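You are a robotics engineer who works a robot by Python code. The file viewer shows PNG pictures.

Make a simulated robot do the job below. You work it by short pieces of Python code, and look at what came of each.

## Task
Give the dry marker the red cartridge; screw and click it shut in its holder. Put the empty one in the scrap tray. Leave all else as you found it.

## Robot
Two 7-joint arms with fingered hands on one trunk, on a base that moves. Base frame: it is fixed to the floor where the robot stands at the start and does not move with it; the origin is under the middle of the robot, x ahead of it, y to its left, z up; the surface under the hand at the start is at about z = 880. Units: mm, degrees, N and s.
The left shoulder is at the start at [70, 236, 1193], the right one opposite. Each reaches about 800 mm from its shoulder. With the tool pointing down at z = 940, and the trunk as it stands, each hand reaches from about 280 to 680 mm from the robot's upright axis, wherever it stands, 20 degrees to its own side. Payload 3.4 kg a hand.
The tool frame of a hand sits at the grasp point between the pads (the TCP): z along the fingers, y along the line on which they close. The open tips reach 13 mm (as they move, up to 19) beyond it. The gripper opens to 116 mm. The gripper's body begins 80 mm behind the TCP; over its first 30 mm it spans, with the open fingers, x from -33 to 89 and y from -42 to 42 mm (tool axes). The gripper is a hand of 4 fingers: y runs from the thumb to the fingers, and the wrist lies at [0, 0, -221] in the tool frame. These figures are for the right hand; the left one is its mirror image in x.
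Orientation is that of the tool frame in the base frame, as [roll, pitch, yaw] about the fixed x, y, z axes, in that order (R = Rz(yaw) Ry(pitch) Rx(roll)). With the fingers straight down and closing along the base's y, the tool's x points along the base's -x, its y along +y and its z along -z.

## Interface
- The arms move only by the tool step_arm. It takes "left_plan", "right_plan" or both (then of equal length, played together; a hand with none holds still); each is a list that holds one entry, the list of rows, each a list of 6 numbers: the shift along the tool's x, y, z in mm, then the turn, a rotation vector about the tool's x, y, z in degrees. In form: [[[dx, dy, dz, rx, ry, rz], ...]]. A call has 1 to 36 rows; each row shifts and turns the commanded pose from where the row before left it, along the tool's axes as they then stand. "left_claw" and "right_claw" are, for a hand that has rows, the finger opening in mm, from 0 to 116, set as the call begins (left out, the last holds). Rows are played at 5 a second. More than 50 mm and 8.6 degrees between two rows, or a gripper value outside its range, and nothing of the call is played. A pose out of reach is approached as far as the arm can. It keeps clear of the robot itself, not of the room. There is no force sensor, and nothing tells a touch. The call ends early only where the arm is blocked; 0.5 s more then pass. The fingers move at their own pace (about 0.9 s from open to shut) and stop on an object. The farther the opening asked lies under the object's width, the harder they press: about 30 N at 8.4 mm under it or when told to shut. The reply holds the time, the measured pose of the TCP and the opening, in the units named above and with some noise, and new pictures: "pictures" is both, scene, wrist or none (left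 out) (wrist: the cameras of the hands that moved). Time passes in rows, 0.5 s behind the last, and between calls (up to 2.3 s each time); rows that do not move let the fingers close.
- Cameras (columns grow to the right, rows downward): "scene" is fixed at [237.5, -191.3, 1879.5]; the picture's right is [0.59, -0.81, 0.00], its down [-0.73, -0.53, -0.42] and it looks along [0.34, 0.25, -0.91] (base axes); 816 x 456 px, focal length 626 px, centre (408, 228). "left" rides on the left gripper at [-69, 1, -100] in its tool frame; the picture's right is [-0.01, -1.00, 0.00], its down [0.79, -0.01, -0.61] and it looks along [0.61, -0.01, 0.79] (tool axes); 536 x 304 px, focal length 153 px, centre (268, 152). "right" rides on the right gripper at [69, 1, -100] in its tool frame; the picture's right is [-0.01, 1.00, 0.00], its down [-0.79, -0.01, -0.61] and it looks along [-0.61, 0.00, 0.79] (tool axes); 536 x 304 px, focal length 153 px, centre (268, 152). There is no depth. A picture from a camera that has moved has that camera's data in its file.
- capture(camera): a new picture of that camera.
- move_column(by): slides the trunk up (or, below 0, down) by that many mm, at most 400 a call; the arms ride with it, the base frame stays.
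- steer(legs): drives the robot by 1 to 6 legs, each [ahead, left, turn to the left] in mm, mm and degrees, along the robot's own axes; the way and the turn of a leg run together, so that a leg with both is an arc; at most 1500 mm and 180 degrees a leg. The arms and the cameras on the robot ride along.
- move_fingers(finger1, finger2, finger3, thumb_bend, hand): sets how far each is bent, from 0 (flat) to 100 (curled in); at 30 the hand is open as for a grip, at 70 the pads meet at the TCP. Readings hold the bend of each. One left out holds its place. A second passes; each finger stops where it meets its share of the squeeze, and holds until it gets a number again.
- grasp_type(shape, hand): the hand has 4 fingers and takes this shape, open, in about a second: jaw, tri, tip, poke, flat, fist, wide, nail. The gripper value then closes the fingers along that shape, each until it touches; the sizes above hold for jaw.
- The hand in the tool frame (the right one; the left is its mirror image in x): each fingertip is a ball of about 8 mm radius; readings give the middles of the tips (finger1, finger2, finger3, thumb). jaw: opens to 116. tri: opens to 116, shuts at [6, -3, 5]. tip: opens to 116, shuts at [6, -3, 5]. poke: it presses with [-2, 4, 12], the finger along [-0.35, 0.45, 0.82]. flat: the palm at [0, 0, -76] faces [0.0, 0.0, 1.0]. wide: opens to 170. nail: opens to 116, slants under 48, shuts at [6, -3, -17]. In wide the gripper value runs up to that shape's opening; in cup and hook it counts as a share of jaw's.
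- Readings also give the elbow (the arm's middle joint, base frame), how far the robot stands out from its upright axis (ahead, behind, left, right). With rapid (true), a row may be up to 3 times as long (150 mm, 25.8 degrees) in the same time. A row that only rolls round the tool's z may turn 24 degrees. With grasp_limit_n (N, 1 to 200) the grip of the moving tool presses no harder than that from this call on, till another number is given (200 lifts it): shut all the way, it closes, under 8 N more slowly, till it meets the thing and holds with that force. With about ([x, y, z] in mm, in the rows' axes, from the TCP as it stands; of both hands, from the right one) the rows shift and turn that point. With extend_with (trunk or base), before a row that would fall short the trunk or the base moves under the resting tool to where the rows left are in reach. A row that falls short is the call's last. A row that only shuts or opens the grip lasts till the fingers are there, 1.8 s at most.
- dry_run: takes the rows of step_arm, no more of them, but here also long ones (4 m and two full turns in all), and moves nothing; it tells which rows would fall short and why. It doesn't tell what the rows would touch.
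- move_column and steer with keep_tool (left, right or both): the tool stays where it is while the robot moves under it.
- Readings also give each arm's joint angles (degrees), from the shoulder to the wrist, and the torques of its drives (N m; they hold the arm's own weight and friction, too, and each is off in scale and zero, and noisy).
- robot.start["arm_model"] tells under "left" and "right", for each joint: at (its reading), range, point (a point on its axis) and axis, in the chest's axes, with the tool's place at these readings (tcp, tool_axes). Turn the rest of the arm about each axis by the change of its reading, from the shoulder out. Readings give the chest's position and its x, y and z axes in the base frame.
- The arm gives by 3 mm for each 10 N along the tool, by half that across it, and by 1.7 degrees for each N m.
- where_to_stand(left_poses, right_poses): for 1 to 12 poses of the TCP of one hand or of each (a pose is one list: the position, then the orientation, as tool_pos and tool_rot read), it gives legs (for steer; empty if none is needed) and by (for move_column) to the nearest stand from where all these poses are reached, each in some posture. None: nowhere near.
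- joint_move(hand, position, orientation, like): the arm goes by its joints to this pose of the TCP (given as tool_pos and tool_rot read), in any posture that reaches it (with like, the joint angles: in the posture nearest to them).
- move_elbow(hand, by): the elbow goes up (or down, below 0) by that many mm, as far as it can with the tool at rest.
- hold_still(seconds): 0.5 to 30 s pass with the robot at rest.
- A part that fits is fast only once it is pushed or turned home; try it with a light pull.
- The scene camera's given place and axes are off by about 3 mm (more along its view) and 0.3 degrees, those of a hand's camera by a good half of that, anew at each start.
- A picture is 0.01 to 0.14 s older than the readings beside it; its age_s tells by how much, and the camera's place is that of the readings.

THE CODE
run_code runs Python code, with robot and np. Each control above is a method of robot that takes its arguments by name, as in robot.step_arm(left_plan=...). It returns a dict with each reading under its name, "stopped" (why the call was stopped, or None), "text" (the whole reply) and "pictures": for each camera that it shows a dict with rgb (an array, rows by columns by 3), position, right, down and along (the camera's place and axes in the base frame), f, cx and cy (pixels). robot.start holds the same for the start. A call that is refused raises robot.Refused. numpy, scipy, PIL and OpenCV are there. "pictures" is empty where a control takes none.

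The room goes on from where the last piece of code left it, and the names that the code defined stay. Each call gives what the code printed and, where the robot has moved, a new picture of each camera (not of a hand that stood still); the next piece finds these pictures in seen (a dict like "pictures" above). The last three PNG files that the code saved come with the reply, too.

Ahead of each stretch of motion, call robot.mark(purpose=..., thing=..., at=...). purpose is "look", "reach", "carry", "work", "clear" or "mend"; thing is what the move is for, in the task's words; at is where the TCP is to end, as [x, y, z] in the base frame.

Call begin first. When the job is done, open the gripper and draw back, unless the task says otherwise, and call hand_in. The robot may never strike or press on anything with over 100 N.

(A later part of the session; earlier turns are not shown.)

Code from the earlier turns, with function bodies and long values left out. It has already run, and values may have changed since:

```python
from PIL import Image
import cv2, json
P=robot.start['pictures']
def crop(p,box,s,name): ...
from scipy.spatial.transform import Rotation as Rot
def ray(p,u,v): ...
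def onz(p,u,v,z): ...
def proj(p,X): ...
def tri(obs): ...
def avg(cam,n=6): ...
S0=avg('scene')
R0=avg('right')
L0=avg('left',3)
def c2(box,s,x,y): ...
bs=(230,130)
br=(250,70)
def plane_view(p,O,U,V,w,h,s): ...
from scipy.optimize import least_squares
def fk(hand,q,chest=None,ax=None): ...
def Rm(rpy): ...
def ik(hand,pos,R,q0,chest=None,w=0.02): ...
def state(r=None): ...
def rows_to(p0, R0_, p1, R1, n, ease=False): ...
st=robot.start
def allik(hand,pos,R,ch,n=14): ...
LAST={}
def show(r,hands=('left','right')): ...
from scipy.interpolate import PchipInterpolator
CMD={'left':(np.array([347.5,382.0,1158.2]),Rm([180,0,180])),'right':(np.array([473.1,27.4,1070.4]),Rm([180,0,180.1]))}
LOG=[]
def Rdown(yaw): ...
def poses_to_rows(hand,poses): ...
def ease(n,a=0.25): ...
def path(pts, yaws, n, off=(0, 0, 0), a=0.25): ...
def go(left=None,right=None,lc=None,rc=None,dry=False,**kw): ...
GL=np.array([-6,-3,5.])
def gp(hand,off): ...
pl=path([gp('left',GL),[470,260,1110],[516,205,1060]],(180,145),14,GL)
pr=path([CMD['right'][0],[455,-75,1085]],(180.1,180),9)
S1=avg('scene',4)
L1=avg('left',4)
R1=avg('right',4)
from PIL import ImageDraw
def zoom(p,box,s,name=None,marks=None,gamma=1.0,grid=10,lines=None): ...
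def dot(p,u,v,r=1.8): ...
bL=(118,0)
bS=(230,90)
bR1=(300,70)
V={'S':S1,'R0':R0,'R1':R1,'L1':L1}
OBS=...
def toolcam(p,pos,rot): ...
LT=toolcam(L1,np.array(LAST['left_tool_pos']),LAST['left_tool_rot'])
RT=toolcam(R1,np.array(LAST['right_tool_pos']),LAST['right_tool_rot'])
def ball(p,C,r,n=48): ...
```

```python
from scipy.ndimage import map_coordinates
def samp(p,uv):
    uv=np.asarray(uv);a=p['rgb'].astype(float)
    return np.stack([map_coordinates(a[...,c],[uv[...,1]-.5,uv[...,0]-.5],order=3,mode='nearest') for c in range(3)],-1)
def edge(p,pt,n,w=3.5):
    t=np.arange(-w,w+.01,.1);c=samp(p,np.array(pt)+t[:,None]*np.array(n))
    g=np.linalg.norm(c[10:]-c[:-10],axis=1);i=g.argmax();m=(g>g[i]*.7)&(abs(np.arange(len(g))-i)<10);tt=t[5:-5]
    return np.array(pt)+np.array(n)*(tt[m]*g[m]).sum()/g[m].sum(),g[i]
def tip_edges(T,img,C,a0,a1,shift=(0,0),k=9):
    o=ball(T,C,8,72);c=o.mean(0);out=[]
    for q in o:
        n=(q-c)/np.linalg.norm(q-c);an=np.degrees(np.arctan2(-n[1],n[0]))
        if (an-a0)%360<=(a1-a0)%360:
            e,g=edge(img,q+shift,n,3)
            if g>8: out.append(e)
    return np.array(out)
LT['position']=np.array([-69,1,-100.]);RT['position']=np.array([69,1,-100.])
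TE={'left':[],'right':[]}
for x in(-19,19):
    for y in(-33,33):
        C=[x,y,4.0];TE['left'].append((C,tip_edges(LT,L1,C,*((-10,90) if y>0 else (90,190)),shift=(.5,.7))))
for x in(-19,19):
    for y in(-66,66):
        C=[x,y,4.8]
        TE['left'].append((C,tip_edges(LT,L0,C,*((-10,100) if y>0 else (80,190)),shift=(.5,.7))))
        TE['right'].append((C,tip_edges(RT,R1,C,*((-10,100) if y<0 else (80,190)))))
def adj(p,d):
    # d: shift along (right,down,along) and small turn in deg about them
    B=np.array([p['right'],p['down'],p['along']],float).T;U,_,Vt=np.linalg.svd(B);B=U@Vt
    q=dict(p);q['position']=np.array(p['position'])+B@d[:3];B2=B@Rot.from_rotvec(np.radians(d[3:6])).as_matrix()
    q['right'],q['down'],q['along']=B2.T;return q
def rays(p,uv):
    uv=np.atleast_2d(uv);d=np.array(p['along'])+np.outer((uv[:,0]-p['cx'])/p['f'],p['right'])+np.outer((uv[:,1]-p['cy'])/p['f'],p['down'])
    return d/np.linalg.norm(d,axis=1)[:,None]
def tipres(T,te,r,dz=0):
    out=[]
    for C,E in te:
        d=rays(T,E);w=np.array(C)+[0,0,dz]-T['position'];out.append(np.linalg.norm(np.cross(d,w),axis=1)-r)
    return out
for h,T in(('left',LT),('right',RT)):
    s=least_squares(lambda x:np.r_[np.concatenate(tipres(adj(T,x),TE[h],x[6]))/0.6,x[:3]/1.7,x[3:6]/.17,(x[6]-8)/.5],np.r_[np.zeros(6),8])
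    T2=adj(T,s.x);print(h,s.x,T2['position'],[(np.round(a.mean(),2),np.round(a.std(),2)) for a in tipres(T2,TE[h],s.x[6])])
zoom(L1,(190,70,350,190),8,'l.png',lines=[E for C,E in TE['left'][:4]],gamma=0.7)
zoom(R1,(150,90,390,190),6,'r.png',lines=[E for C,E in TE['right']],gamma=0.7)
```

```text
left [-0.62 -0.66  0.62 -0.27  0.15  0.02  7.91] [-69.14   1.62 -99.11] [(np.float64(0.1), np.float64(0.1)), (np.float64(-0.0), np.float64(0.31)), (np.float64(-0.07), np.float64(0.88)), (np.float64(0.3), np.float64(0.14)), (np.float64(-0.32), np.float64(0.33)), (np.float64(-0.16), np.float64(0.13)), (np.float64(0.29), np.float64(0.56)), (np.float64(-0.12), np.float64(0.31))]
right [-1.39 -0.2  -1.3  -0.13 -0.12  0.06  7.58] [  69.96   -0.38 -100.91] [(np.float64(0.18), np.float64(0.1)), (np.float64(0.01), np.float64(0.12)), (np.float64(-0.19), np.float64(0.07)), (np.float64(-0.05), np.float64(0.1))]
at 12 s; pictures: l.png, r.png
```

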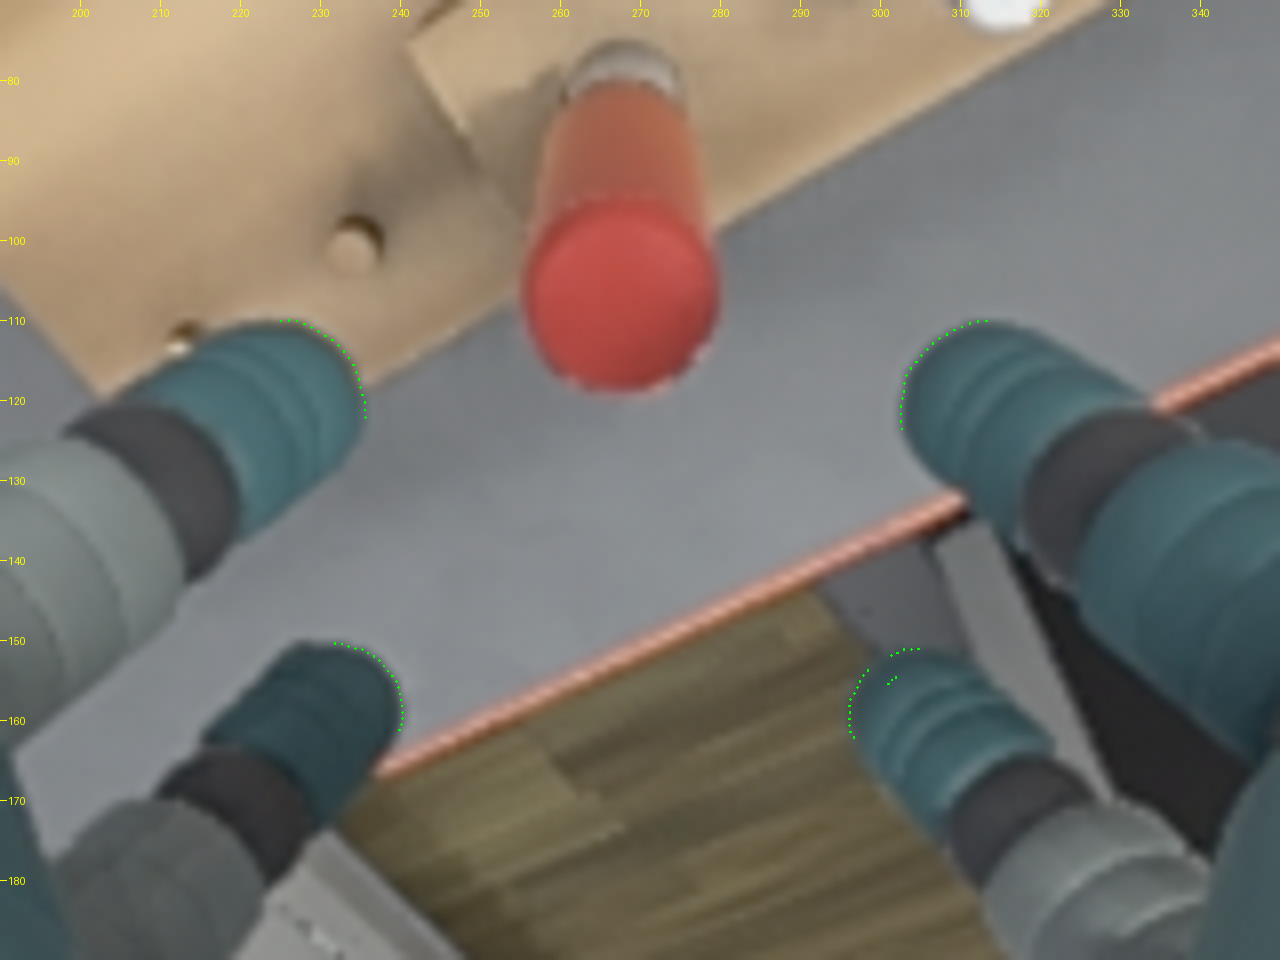

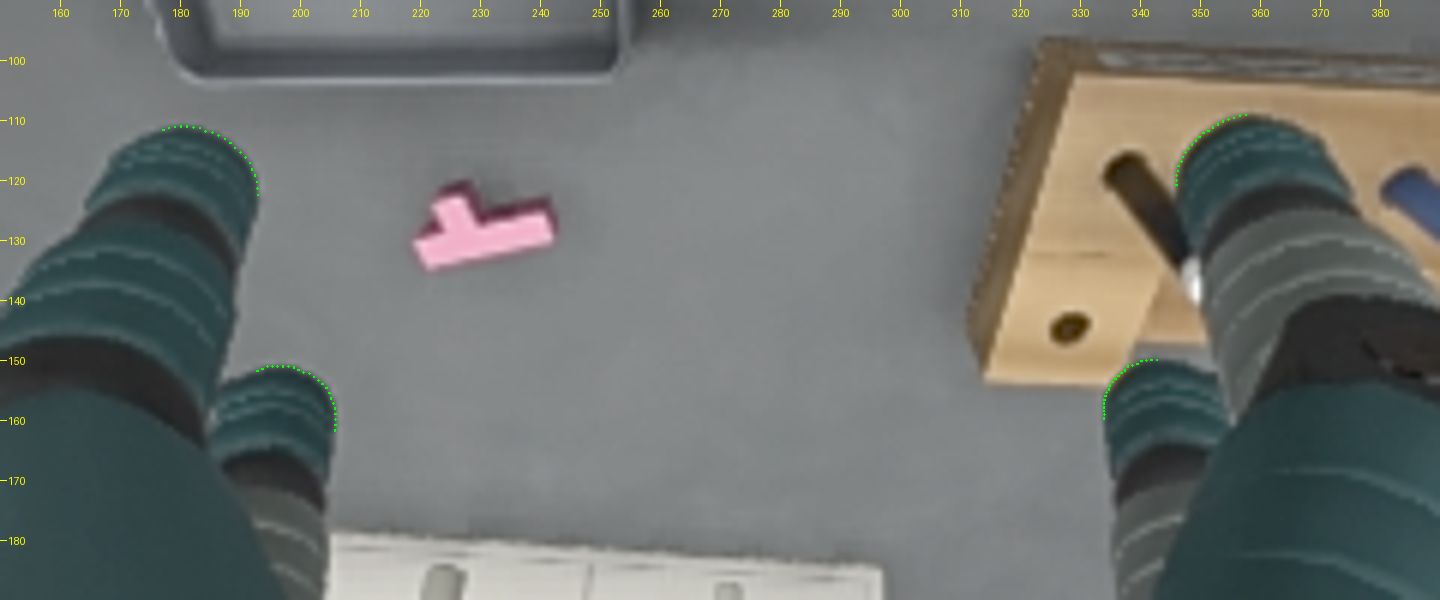

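```python
NOM={'left':LT,'right':RT}
def Bm(p):
    B=np.array([p['right'],p['down'],p['along']],float).T;U,_,Vt=np.linalg.svd(B);return U@Vt
def toolpose_from_cam(p,h):
    R=Bm(p)@Bm(NOM[h]).T;return np.array(p['position'])-R@NOM[h]['position'],R
def place(T,pos,R,img=None):
    q=dict(T);q['position']=pos+R@T['position']
    for k in('right','down','along'):q[k]=R@np.array(T[k])
    if img is not None:q['rgb']=img['rgb']
    return q
VW={'R0':('right',R0,2.0),'R1':('right',R1,0.9),'L1':('left',L1,0.9)}
for n,(h,p,_) in VW.items():
    a,R=toolpose_from_cam(p,h);print(n,a,Rot.from_matrix(R).as_euler('xyz',degrees=True))
def BA(verbose=True):
    names=list(OBS);vn=list(VW)
    allv={'S':S1,**{n:VW[n][1] for n in vn}}
    X0=np.array([tri([(allv[n],*uv) for n,uv in OBS[k].items()])[0] for k in names])
    base={n:toolpose_from_cam(VW[n][1],VW[n][0]) for n in vn}
    def unpack(x):
        T={'left':adj(LT,x[0:6]),'right':adj(RT,x[6:12])};C={'S':adj(S1,x[12:18])}
        for i,n in enumerate(vn):
            d=x[19+6*i:25+6*i];C[n]=place(T[VW[n][0]],base[n][0]+d[:3],Rot.from_rotvec(np.radians(d[3:])).as_matrix()@base[n][1],VW[n][1])
        return T,C,dict(zip(names,x[19+6*len(vn):].reshape(-1,3)))
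    def f(x):
        T,C,X=unpack(x);r=[x[0:3]/1.7,x[3:6]/.2,x[6:9]/1.7,x[9:12]/.2,x[12:15]/[3,3,6],x[15:18]/.3,[(x[18]-8)/.3]]
        for i,n in enumerate(vn): d=x[19+6*i:25+6*i];r+=[d[:3]/VW[n][2],d[3:]/.15]
        for h in T: r+=[np.array([np.median(a[:len(a)//2]),np.median(a[len(a)//2:])])/.35 for a in tipres(T[h],TE[h],x[18]) if len(a)>3]
        for k in names:
            for n,uv in OBS[k].items(): r.append((proj(C[n],X[k])-uv)/(0.15 if k in('blue','red','black') else 0.45))
        for a,b in [('cFL','cBL'),('stepFL','FR'),('FR','hole'),('peg1','peg2'),('blue','red'),('red','black')]: r.append([(X[a][2]-X[b][2])/.3])
        return np.concatenate(r)
    s=least_squares(f,np.r_[np.zeros(18),8,np.zeros(6*len(vn)),X0.ravel()],loss='soft_l1',f_scale=2)
    T,C,X=unpack(s.x)
    if verbose:
        print('cost',s.cost,'mount L',s.x[:6],T['left']['position'],'R',s.x[6:12],T['right']['position'],'S',s.x[12:18],'r',s.x[18])
        for i,n in enumerate(vn):print(n,s.x[19+6*i:25+6*i])
        for k in names: print(k,X[k],{n:(proj(C[n],X[k])-uv).round(1).tolist() for n,uv in OBS[k].items()})
    return T,C,X
TC,CV,XP=BA()
```

```text
R0 [ 474.99   29.15 1071.96] [-179.95    0.05  179.95]
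R1 [ 453.8   -73.96 1086.5 ] [ 180.     0.  -179.8]
L1 [ 510.3   210.15 1065.4 ] [179.8   0.  145.3]
cost 17.621505913822237 mount L [-0.34 -0.01  0.75 -0.05  0.05  0.  ] [-68.55   1.33 -99.39] R [-0.43 -0.24 -0.56  0.01 -0.44 -0.  ] [  69.54    0.58 -100.3 ] S [ 2.31 -0.66  1.1   0.03  0.16 -0.06] r 7.881012327020349
R0 [-0.5   0.1  -1.88 -0.02  0.01 -0.03]
R1 [-0.21  0.11 -0.8  -0.13  0.03 -0.04]
L1 [ 0.14 -0.01  1.33 -0.02 -0.04  0.07]
blue [516.41 145.14 982.04] {'S': [0.0, -0.1], 'L1': [0.0, -0.0], 'R1': [0.1, -0.1]}
red [513.83 100.23 982.16] {'S': [-0.0, -0.0], 'L1': [-0.0, -0.0], 'R0': [-0.0, -0.1]}
black [511.21  55.4  982.14] {'S': [0.0, 0.1], 'L1': [-0.0, 0.0], 'R0': [0.0, 0.1]}
cFL [499.41 356.09 884.72] {'S': [0.1, -0.0], 'R0': [-0.0, -0.1], 'R1': [0.1, 0.0]}
cBL [613.14 349.8  884.74] {'S': [-0.2, 0.2], 'L1': [-0.1, -0.2]}
stepFL [492.25 236.   915.64] {'S': [-0.1, 0.1], 'R0': [0.3, -0.0], 'R1': [-0.4, 0.1]}
FR [479.59  32.21 915.61] {'S': [-0.1, -0.0], 'R0': [0.2, -0.1], 'R1': [0.0, -0.0], 'L1': [0.1, -0.1]}
peg1 [524.17 274.36 896.43] {'S': [-0.0, -0.2], 'R0': [-0.5, 0.1], 'L1': [-0.0, 0.6]}
peg2 [526.23 323.79 896.43] {'S': [-0.1, 0.1], 'R0': [0.1, 0.1], 'R1': [-0.1, -0.0]}
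captop [ 520.45  204.64 1018.19] {'S': [0.2, 0.2], 'L1': [-0.1, 0.7], 'R1': [-0.4, 0.3]}
hole [570.63  51.22 915.6 ] {'R0': [-0.1, 0.0], 'R1': [0.1, 0.0]}
at 12 s; pictures: none, as the robot has not moved
```

```python
OFF={'left':np.array([-2.4,-0.8,1.5]),'right':np.array([-1.4,1.1,0.7])}  # true - commanded
PL=np.array([-19,0,4.]);PR=np.array([19,0,4.])
MK=np.array([520.0,204.8])
def W(h,x,y,z): return np.array([x,y,z],float)-OFF[h]
robot.mark(purpose='reach',thing="the marker's cap",at=[504,216,1007])
pl=path([gp('left',PL),W('left',*MK,1030),W('left',*MK,1003)],(145,145),7,PL)
r=go(pl,lc=44)
def camtrue(p,h):
    a,R=toolpose_from_cam(p,h);return place(TC[h],a,R,p),a,R
def circle(C,r,n=40,R=None):
    t=np.linspace(0,2*np.pi,n,endpoint=False);o=np.c_[r*np.cos(t),r*np.sin(t),0*t]
    return np.array(C)+(o if R is None else o@R.T)
def sc(p): q=dict(CV['S']);q['rgb']=p['rgb'];return q
L2=avg('left',4);S2=sc(avg('scene',4));L2c,a,R=camtrue(L2,'left');print('tool from cam',a,a-CMD['left'][0],'pinch',a+R@PL)
tips=[a+R@np.array(t) for t in r['left_fingertips']]
zoom(L2c,(190,60,350,180),8,'l.png',gamma=.7,lines=[proj(L2c,circle([*MK,1018.3],12)),proj(L2c,circle([*MK,953],12))]+[ball(L2c,t,8) for t in tips])
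zoom(S2,(265,160,345,240),12,'s.png',gamma=.7,lines=[proj(S2,circle([*MK,1018.3],12)),proj(S2,circle([*MK,953],12))]+[ball(S2,t,8) for t in tips])
```

```text
t 13.7 stopped None
left [504.6, 216.9, 1006.8] [179.8, 0.0, 145.3] gap 43.2 tri q [70.9, 20.4, -81.0, 83.3, 71.8, -89.9, 116.6] elbow [330.5, 468.0, 1240.3]
    tips [[-19.7, 30.4, 5.2], [19.1, 29.5, 5.1], [18.9, -28.5, 5.0], [-18.9, -29.3, 5.1]] bend [55.0, 55.0, 55.0, 55.0] tq [11.65, 0.46, 6.59, 1.64, 0.06, -0.02, -0.07]
base [9.4, 162.4, 0.4] chest [12.8, 163.6, 1320.4]
    left cmd [ 506.84  216.5  1005.5 ] meas-cmd [-2.24  0.4   1.3 ] [ 0.16 -0.11  0.3 ]
tool from cam [ 505.16  216.58 1005.14] [-1.68  0.08 -0.36] pinch [ 520.76  205.75 1001.13]
at 14 s; pictures: scene, left, l.png, s.png
```

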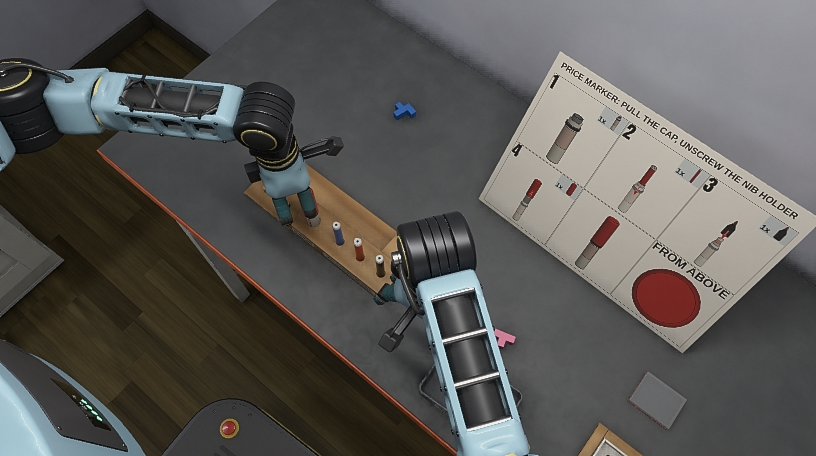

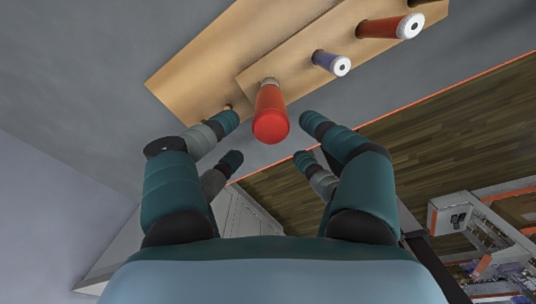

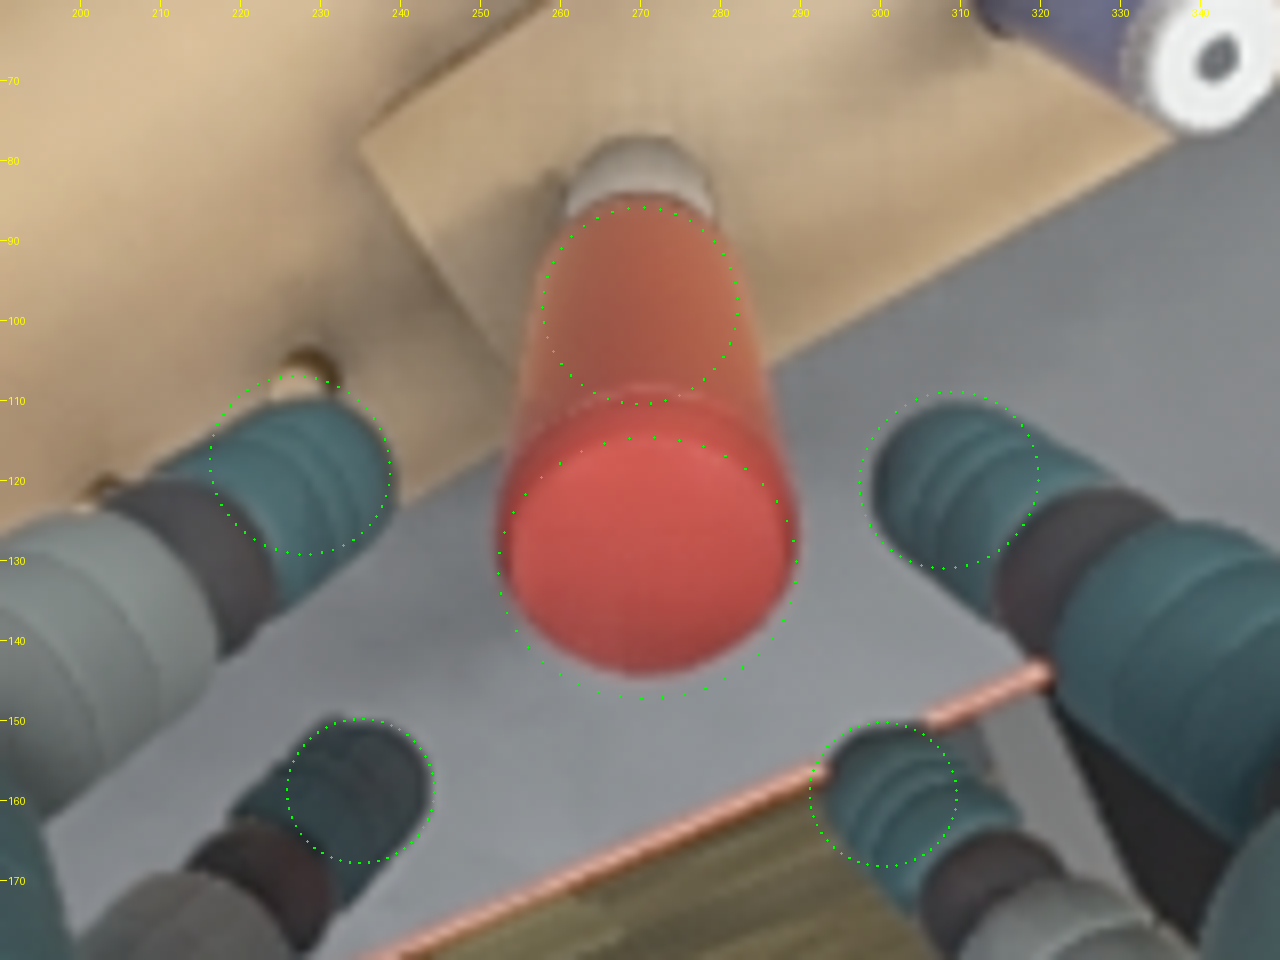

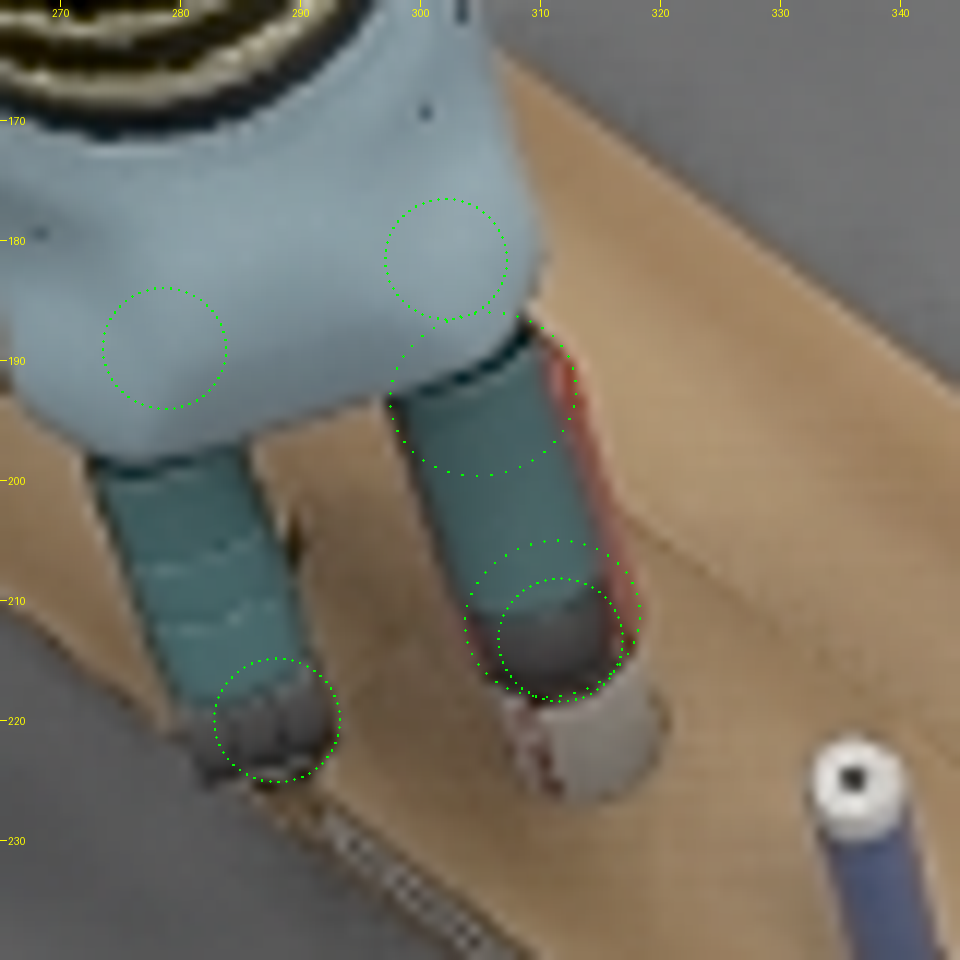

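```python
def corner(p,u,v,w=4):
    g=p['rgb'].astype(np.float32);g=(g[...,0]-g[...,2]+g.mean(2)*.5).astype(np.float32)
    c=np.float32([[[u-.5,v-.5]]]);cv2.cornerSubPix(g,c,(w,w),(-1,-1),(3,40,.001));return tuple((c[0,0]+.5).round(2))
VW['L2']=('left',L2,0.9)
OBS['blue']['L2']=dot(L2,342.2,67.3,4);OBS['red']['L2']=dot(L2,414,26,4.5)
OBS['stepBL']={'L1':(240.8,74.8),'L2':(234.7,78.2)}
OBS['cBL']['L2']=(144.7,85.0)
OBS['captop'].pop('L1');OBS['captop'].pop('R1');OBS['captop']['R1']=c2(bR1,6,1022,516)
for C in [[x,y,4.5] for x in(-19,19) for y in(-29.6,29.6)]:
    TE['left'].append((C,tip_edges(LT,L2,C,*((-10,90) if C[1]>0 else (90,190)),shift=(.5,.7))))
TC,CV,XP=BA()
zoom(L2,(130,0,450,160),4,'l.png',marks=[OBS[k]['L2'] for k in OBS if 'L2' in OBS[k]])
# cap silhouette fit: vertical cylinder
def sil(p,c,r,zs,side):
    d=np.array(c[:2])-p['position'][:2];D=np.linalg.norm(d);d/=D;n=np.array([-d[1],d[0]])*side
    q=np.array(c[:2])-d*r*r/D+n*r*np.sqrt(1-r*r/D/D);return proj(p,np.array([[*q,z] for z in zs]))
def sil_edges(p,c,r,zs,side,w=3):
    o=sil(p,c,r,zs,side);ax=proj(p,np.array([[*c[:2],z] for z in zs]));t=o[-1]-o[0];n=np.array([-t[1],t[0]]);n/=np.linalg.norm(n)
    return np.array([edge(p,q,n,w)[0] for q in o])
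def cylres(p,E,c,r,axis=(0,0,1)):
    d=rays(p,E);n=np.cross(d,axis);n/=np.linalg.norm(n,axis=1)[:,None];return abs(n@(np.array(c)-p['position']))-r
Ecap={}
S0c=sc(S0)
for n,p in {'S':S0c,'R1':CV['R1'],'L1':CV['L1'],'L2':CV['L2']}.items():
    Ecap[n]=(p,[sil_edges(p,MK,12,np.linspace(962,1008,12),s) for s in(-1,1)])
s=least_squares(lambda x:np.concatenate([cylres(p,E,[x[0],x[1],0],x[2]) for p,Es in Ecap.values() for E in Es]),[*MK,12],loss='soft_l1',f_scale=.3)
print('cap axis',s.x,{n:[np.median(cylres(p,E,[s.x[0],s.x[1],0],s.x[2])).round(2) for E in Es] for n,(p,Es) in Ecap.items()})
def tool_of(cam,h):
    R=Bm(cam)@Bm(TC[h]).T;return cam['position']-R@TC[h]['position'],R
a,R=tool_of(CV['L2'],'left');print('tool',a,a-CMD['left'][0],'cap in tool',R.T@(np.array([*s.x[:2],1003])-a))
```

```text
cost 22.669638847635767 mount L [-0.35 -0.03  0.15 -0.11  0.05 -0.01] [-68.93   1.35 -99.86] R [-0.36 -0.13 -0.73 -0.01 -0.48 -0.02] [  69.55    0.65 -100.5 ] S [ 2.21 -1.18  1.33 -0.    0.18 -0.1 ] r 7.751929542647072
R0 [-0.3   0.03 -2.35 -0.03  0.01 -0.02]
R1 [-0.12 -0.27 -0.92 -0.15  0.02 -0.03]
L1 [ 0.25 -0.2   0.16 -0.01  0.01  0.09]
L2 [-0.25  0.57  1.3  -0.01 -0.08 -0.06]
blue [516.81 144.94 981.65] {'S': [0.1, -0.1], 'L1': [-0.0, -0.1], 'R1': [0.0, -0.0], 'L2': [0.0, 0.1]}
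red [514.13 100.11 981.75] {'S': [-0.1, -0.0], 'L1': [-0.0, 0.0], 'R0': [-0.1, -0.1], 'L2': [-0.0, -0.0]}
black [511.58  55.32 981.67] {'S': [0.0, 0.1], 'L1': [0.0, 0.0], 'R0': [0.1, 0.1]}
cFL [499.64 355.86 884.21] {'S': [0.1, -0.0], 'R0': [-0.0, -0.1], 'R1': [0.1, 0.0]}
cBL [612.94 349.5  884.23] {'S': [-0.3, 0.4], 'L1': [-0.0, -0.1], 'L2': [-0.2, -0.1]}
stepFL [492.55 235.91 915.05] {'S': [-0.2, 0.0], 'R0': [0.3, -0.0], 'R1': [-0.4, 0.0]}
FR [479.92  32.04 915.02] {'S': [-0.1, 0.0], 'R0': [0.2, -0.1], 'R1': [0.1, -0.1], 'L1': [0.1, -0.2]}
peg1 [524.34 274.08 896.07] {'S': [-0.0, -0.2], 'R0': [-0.5, 0.0], 'L1': [-0.1, 0.5]}
peg2 [526.44 323.47 896.07] {'S': [-0.0, 0.1], 'R0': [0.1, 0.1], 'R1': [-0.1, -0.0]}
captop [ 520.63  205.2  1017.55] {'S': [-0.1, 0.1], 'R1': [-0.1, 0.1]}
hole [571.18  51.02 915.01] {'R0': [-0.1, 0.0], 'R1': [0.1, -0.0]}
stepBL [552.53 228.51 929.72] {'L1': [0.1, 0.4], 'L2': [-0.1, -0.3]}
cap axis [520.48 205.05  12.41] {'S': [np.float64(-0.12), np.float64(0.17)], 'R1': [np.float64(0.03), np.float64(-0.12)], 'L1': [np.float64(0.05), np.float64(-0.08)], 'L2': [np.float64(0.35), np.float64(0.16)]}
tool [ 504.91  217.15 1006.43] [-1.92  0.65  0.93] cap in tool [-19.69  -1.04   3.44]
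at 14 s; pictures: l.png
```

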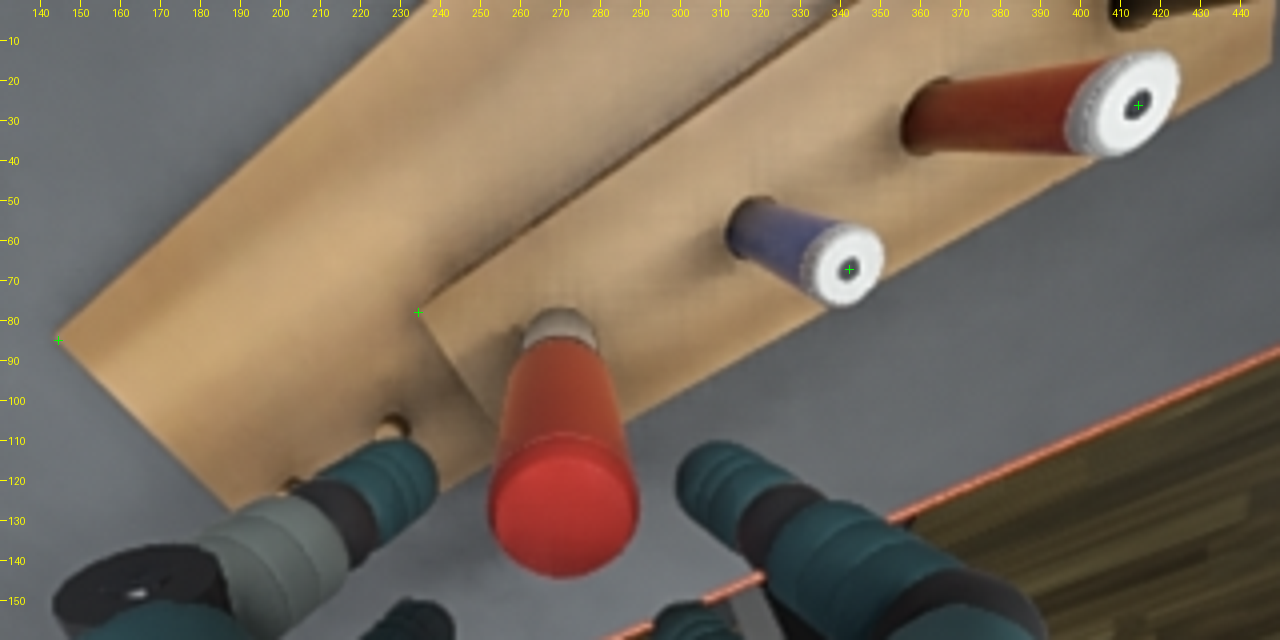

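```python
MK=np.array([520.5,205.0])
OFF['left']=np.array([-2.1,0.3,1.0])
def nudge(h,dtool=(0,0,0),n=1,dw=(0,0,0)):
    p,R=CMD[h];d=R@np.array(dtool,float)+np.array(dw,float);return [(p+d*(i+1)/n,R) for i in range(n)]
pl=nudge('left',(-1.0,-1.0,0));pl+=[pl[-1]]*3
r=go(pl,lc=0,grasp_limit_n=30)
L3=avg('left',4);S3=sc(avg('scene',4))
zoom(L3,(190,60,350,200),7,'l.png',gamma=.7);zoom(S3,(265,160,345,240),12,'s.png',gamma=.7)
```

```text
t 15.2 stopped None
left [505.9, 215.9, 1006.6] [179.8, 0.0, 145.3] gap 16.0 tri q [70.8, 20.0, -81.0, 82.8, 71.7, -89.8, 116.5] elbow [333.6, 470.3, 1239.8]
    tips [[-19.2, 18.5, 5.4], [19.7, 10.2, 5.1], [18.8, -9.8, 4.4], [-19.6, -21.2, 4.6]] bend [62.0, 69.0, 69.0, 62.0] tq [11.85, 0.03, 6.38, 1.1, 0.14, -0.1, -0.04]
base [9.4, 162.4, 0.4] chest [12.7, 163.6, 1320.4]
    left cmd [ 507.08  215.11 1005.5 ] meas-cmd [-1.18  0.79  1.1 ] [ 0.16 -0.11  0.3 ]
at 15 s; pictures: scene, left, l.png, s.png
```

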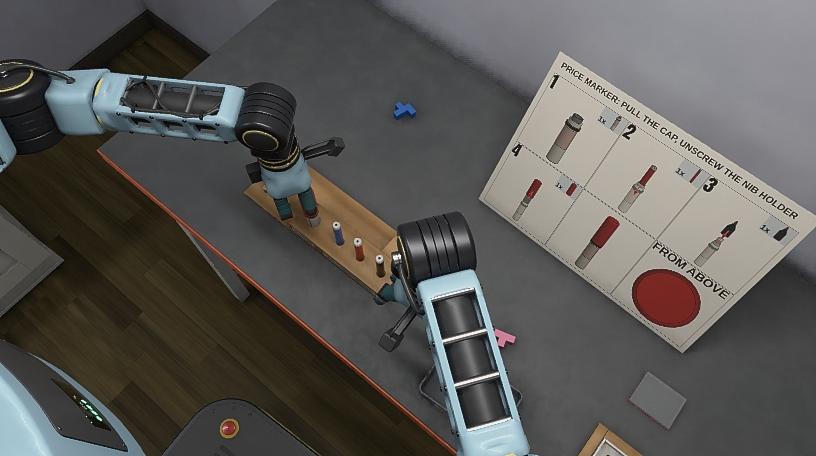

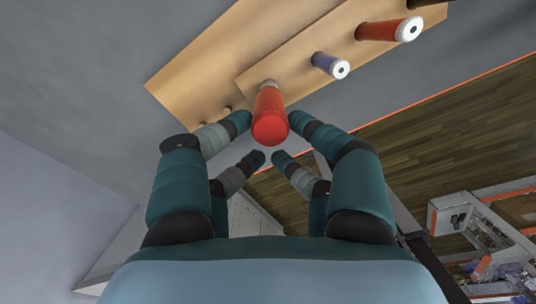

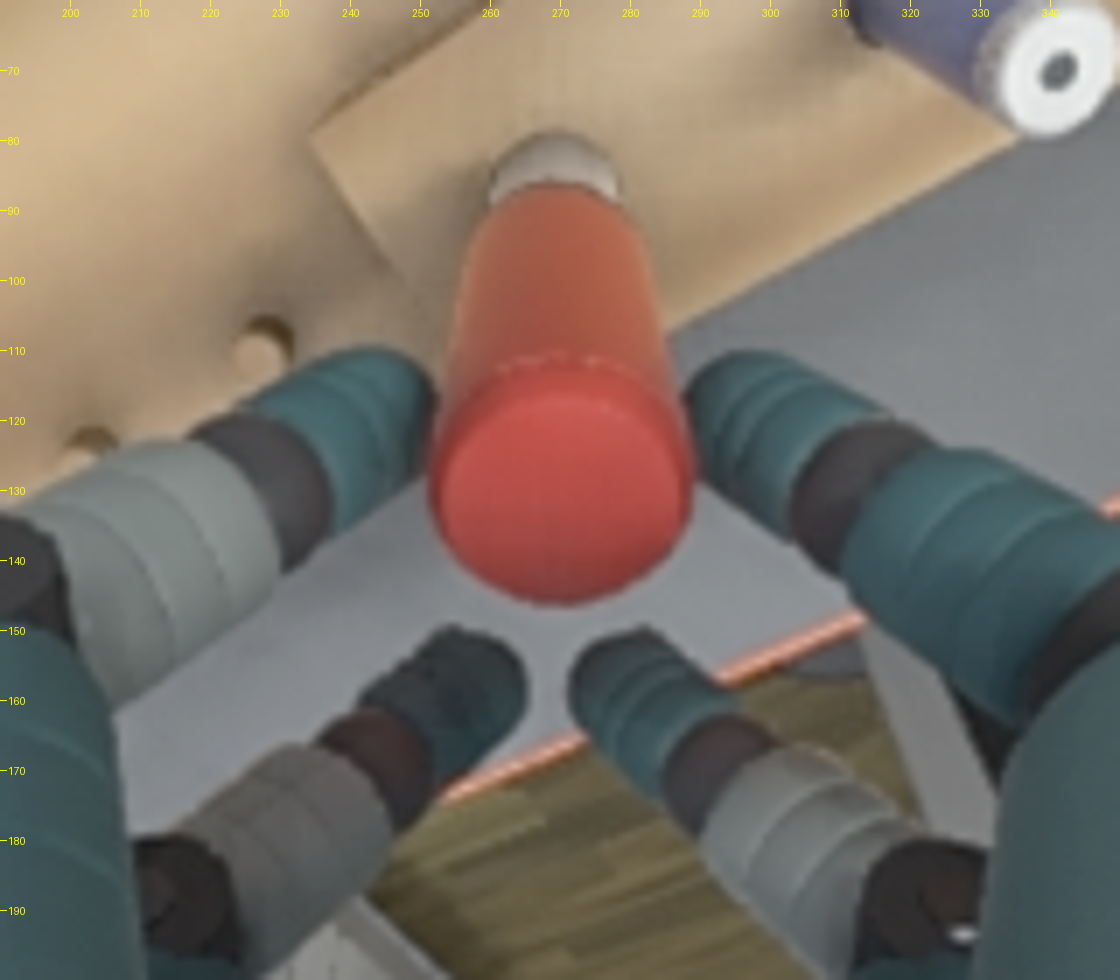

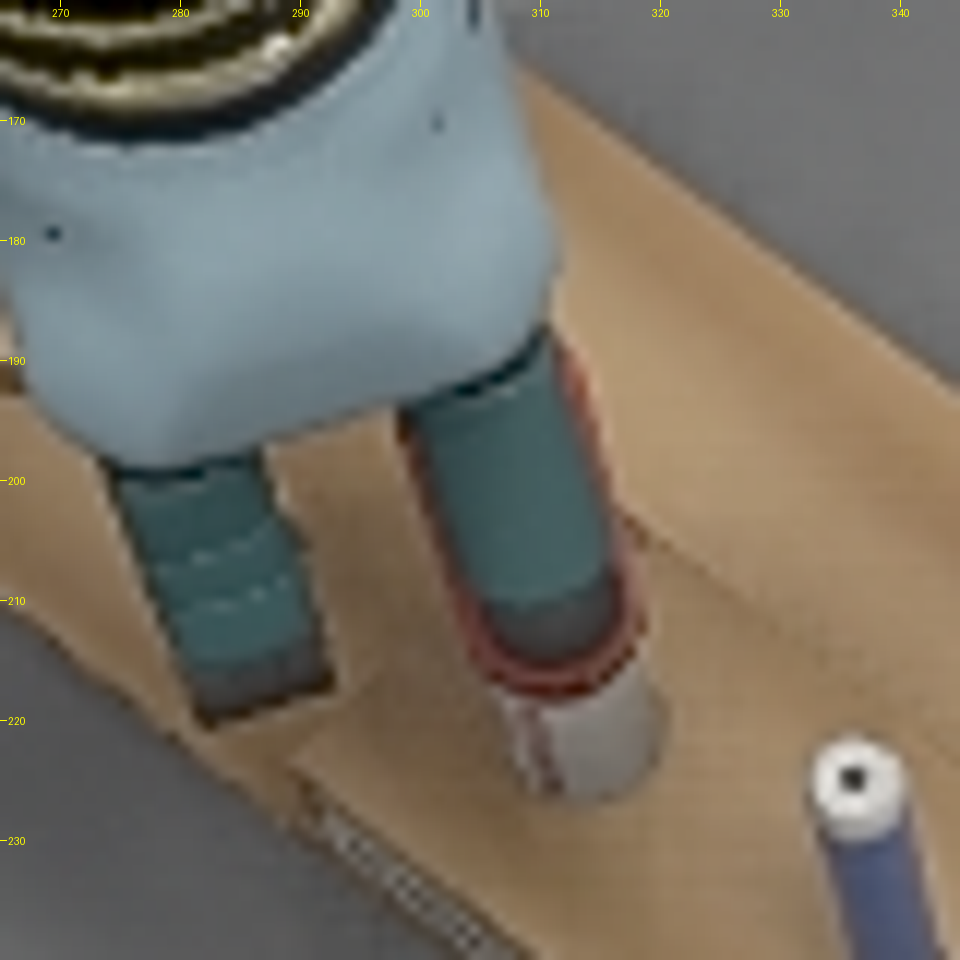

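```python
CAPGRIP=(CMD['left'][0].copy(),CMD['left'][1].copy())
robot.mark(purpose='work',thing="pull the marker's cap off",at=[506,216,1066])
r=go(nudge('left',dw=(0,0,18),n=6))
L4=avg('left',4);S4=sc(avg('scene',4));R4=avg('right',4)
zoom(L4,(190,60,350,200),7,'l.png',gamma=.7);zoom(S4,(265,160,345,240),12,'s.png',gamma=.7);zoom(R4,(390,95,536,200),9,'r.png',gamma=.7)
```

```text
t 16.9 stopped None
left [507.0, 216.2, 1024.6] [-179.8, -0.2, 145.3] gap 14.8 tri q [72.2, 20.5, -79.6, 83.8, 73.1, -92.0, 116.6] elbow [333.3, 473.3, 1246.1]
    tips [[-19.5, 17.3, 5.0], [19.2, 4.8, 4.5], [18.6, -5.0, 3.6], [-19.0, -16.6, 2.4]] bend [64.0, 72.0, 72.0, 62.0] tq [12.81, 0.19, 7.24, 1.01, 0.34, -0.1, -0.12]
base [9.4, 162.4, 0.4] chest [13.0, 163.7, 1320.4]
    left cmd [ 507.08  215.11 1023.5 ] meas-cmd [-0.08  1.09  1.1 ] [-0.05  0.28  0.3 ]
at 17 s; pictures: scene, left, l.png, s.png, r.png
```

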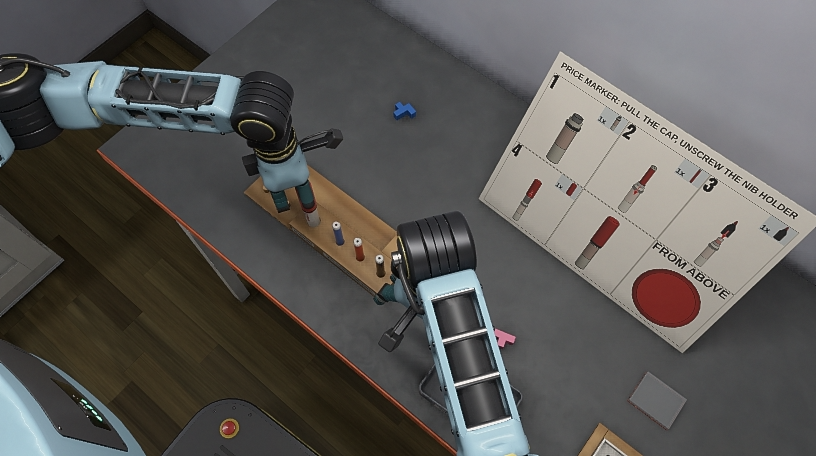

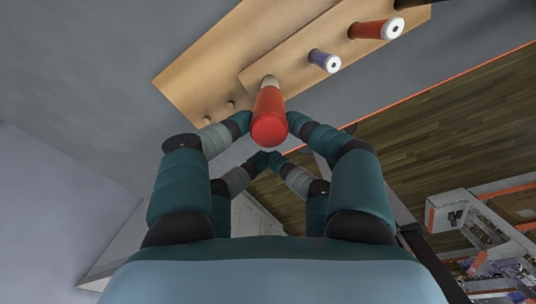

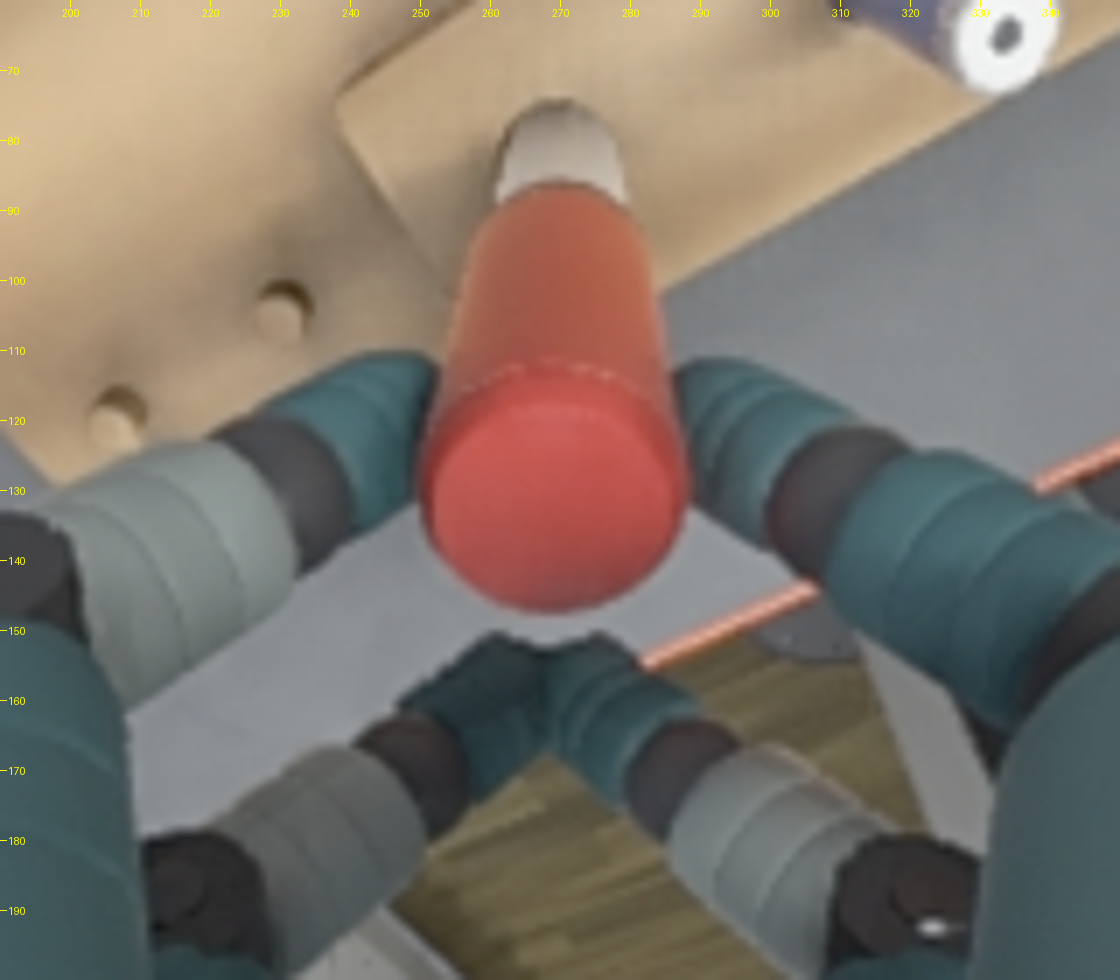

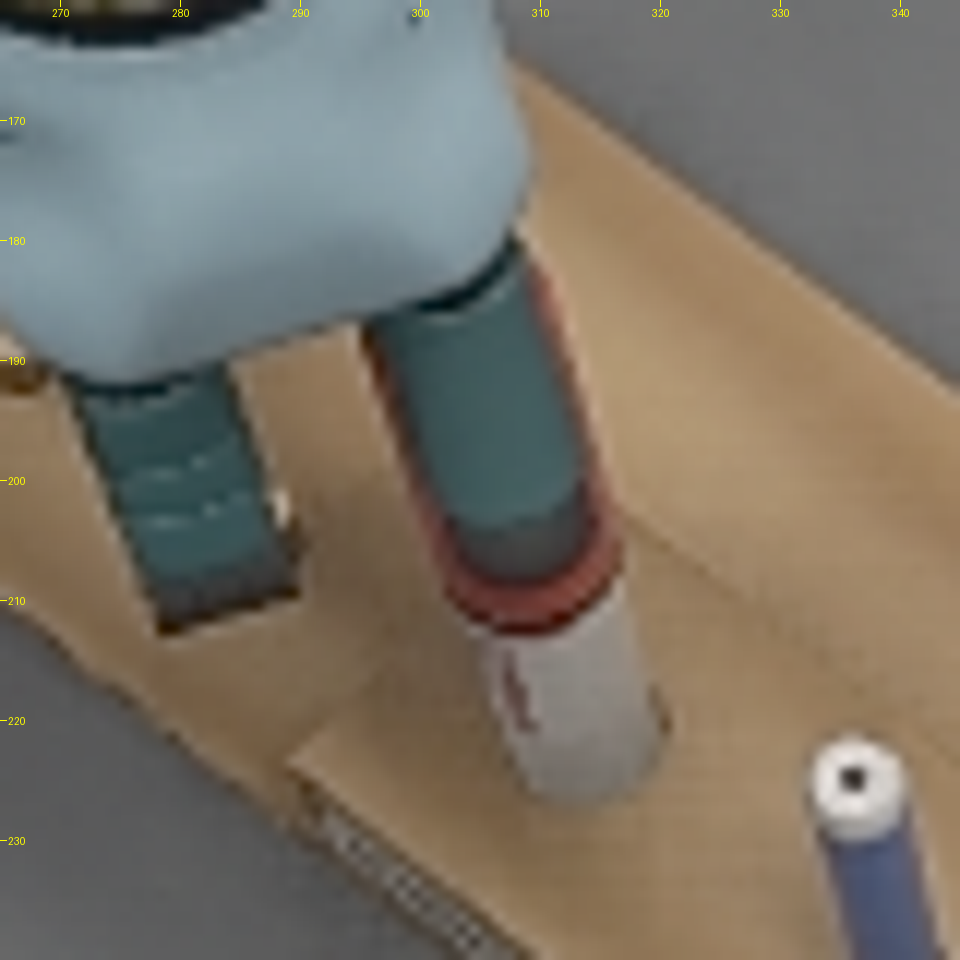

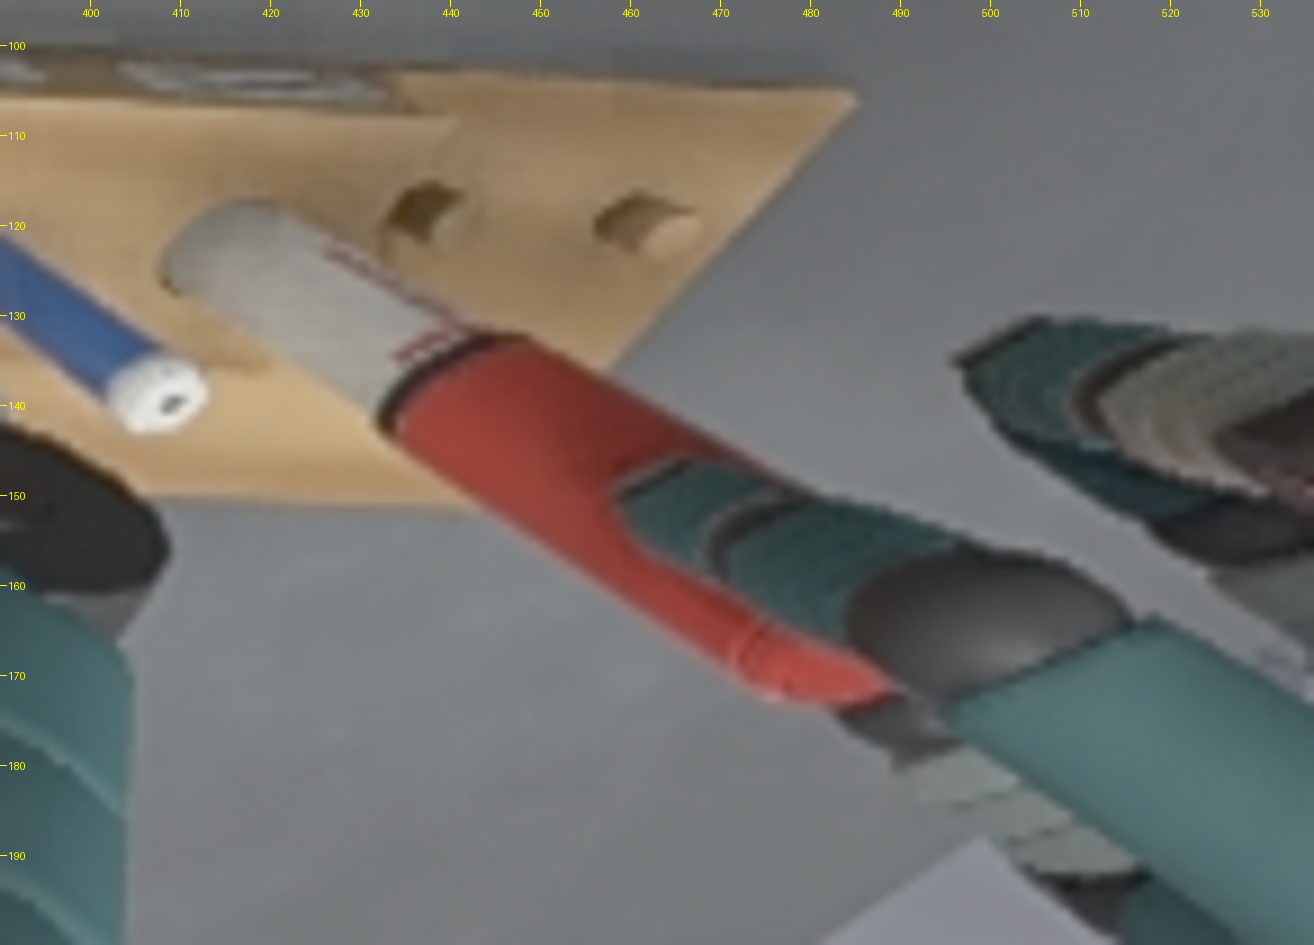

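```python
def onx(T,u,v,x):
    o,d=ray(T,u,v);return o+d*(x-o[0])/d[0]
T=TC['left']
print('open50 distal joint',onx(T,213,131,-19),onx(T,326,131,-19),'knuckle',onx(T,159,150,-30),onx(T,372,156,-19))
print('open116 distal joint',onx(T,172,131,-19),'knuckle',onx(T,152,151,-30))
print('shut far: joint',onx(T,251,168,19),'knuckle',onx(T,213,187,8))
def Rside(az,tilt=0):
    a=np.radians(az);z=np.array([np.cos(a),np.sin(a),0]);x=np.array([0,0,1.]);R=np.c_[x,np.cross(z,x),z]
    return R@Rot.from_euler('y',-tilt,degrees=True).as_matrix()   # tilt>0: fingers point down
print(Rside(0,90).round(2),Rdown(0).round(2))
HL=np.array([-19,0,4.5]);HU=np.array([19,0,4.5])   # right hand lower / upper pair
AZ=-3.3
ch=np.array(LAST['chest position'])
def spath(pts,az,tilt,n,off,a=0.25,sa=None,stl=None):
    pts=np.array(pts,float);d=np.r_[0,np.cumsum(np.linalg.norm(np.diff(pts,axis=0),axis=1)+1e-6)];d/=d[-1]
    f=PchipInterpolator(d,pts);out=[]
    for s in ease(n,a):
        s=min(s,1);s1=sa(s) if sa else s;s2=stl(s) if stl else s
        R=Rside(az[0]+(az[1]-az[0])*s1,tilt[0]+(tilt[1]-tilt[0])*s2);out.append((f(s)-R@np.array(off,float),R))
    return out
u=np.array([np.cos(np.radians(AZ)),np.sin(np.radians(AZ)),0])
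pre=W('right',*MK,933)-u*55
pr=spath([gp('right',HL),[440,20,1040],[445,150,975],pre],(180,360+AZ),(90,0),32,HL,a=.12,stl=lambda s:max(0,(s-.15)/.85))
q=np.array(LAST['right_joint angles'])
for i,(p,R) in enumerate(pr):
    q,e=ik('right',p,R,q,ch);pts=fk('right',q,ch)[2]
    if i%3==1 or i==len(pr)-1:print(i,p.round(0),q.round(0),round(e,1),'elbow',pts[3].round(0),'wrist',pts[5].round(0),'cam',(p+R@[79,0,-105]).round(0))
go(None,pr,dry=True)
```

```text
open50 distal joint [-19.    36.56 -12.48] [-19.   -37.66 -11.06] knuckle [-30.    46.82 -48.15] [-19.   -54.04 -37.2 ]
open116 distal joint [-19.    62.88 -12.98] knuckle [-30.    49.31 -48.89]
shut far: joint [19.   14.46 -6.89] knuckle [  8.    35.37 -36.24]
[[ 1.  0.  0.]
 [ 0. -1.  0.]
 [ 0.  0. -1.]] [[ 1.  0.  0.]
 [ 0. -1. -0.]
 [ 0.  0. -1.]]
1 [ 450.  -68. 1082.] [  65.   56.  -63.  112. -101.  100.  136.] 0.0 elbow [ 243. -287. 1257.] wrist [ 450.  -68. 1303.] cam [ 372.  -76. 1187.]
4 [ 438.  -47. 1071.] [  64.   54.  -65.  115. -102.   99.  125.] 0.0 elbow [ 248. -281. 1252.] wrist [ 438.  -47. 1292.] cam [ 365.  -76. 1176.]
7 [ 431.  -22. 1061.] [  67.   45.  -70.  109. -102.  105.  111.] 0.0 elbow [ 279. -249. 1246.] wrist [ 454.   -3. 1280.] cam [ 382.  -63. 1176.]
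10 [ 431.    5. 1051.] [  72.   32.  -79.   99. -102.  112.   98.] 0.0 elbow [ 316. -197. 1250.] wrist [ 469.   66. 1260.] cam [ 410.  -29. 1176.]
13 [ 437.   36. 1040.] [  81.   19.  -95.   90. -101.  112.   86.] 0.0 elbow [ 345. -135. 1277.] wrist [ 463.  143. 1232.] cam [ 433.   20. 1170.]
16 [ 442.   69. 1028.] [  85.    4. -107.   83. -103.  112.   75.] 0.0 elbow [ 353.  -66. 1288.] wrist [ 431.  213. 1196.] cam [ 441.   78. 1159.]
19 [ 446.  104. 1014.] [  85.   -9. -116.   79. -110.  112.   67.] 0.0 elbow [ 345.   -8. 1285.] wrist [ 379.  264. 1152.] cam [ 433.  135. 1141.]
22 [447. 137. 999.] [  84.  -19. -127.   78. -119.  111.   62.] 0.0 elbow [ 328.   36. 1275.] wrist [ 319.  286. 1102.] cam [ 410.  180. 1118.]
25 [450. 168. 982.] [  76.  -20. -132.   80. -142.  112.   56.] 4.9 elbow [ 317.   39. 1240.] wrist [ 269.  272. 1049.] cam [ 383.  208. 1088.]
28 [457. 194. 963.] [  71.  -20. -141.   80. -161.  109.   54.] 10.1 elbow [ 310.   36. 1218.] wrist [245. 239. 999.] cam [ 364.  216. 1052.]
31 [462. 207. 951.] [  76.  -20. -144.   85. -161.  104.   56.] 36.5 elbow [ 318.   35. 1236.] wrist [ 249.  219. 1003.] cam [ 358.  213. 1030.]
right_plan 32 max step 12.4 7.1
right hand would fall short: row 15, 16, 17, 18, 19, 20, 21, 22, 23, 24, 25, 26, 27, 28, 29, 30, 31, 32 (row 15: the arm would meet the other arm; short by 3.0 mm and 2.0 degrees; another posture of the arm reaches the last pose; with extend_with the robot looks for a place from which the rows are in reach)
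right fingertips at the last pose, as now bent (base frame): [[462.0, 142.0, 971.0], [462.0, 142.0, 933.0], [469.0, 273.0, 933.0], [469.0, 273.0, 971.0]]
at 17 s; pictures: scene
```

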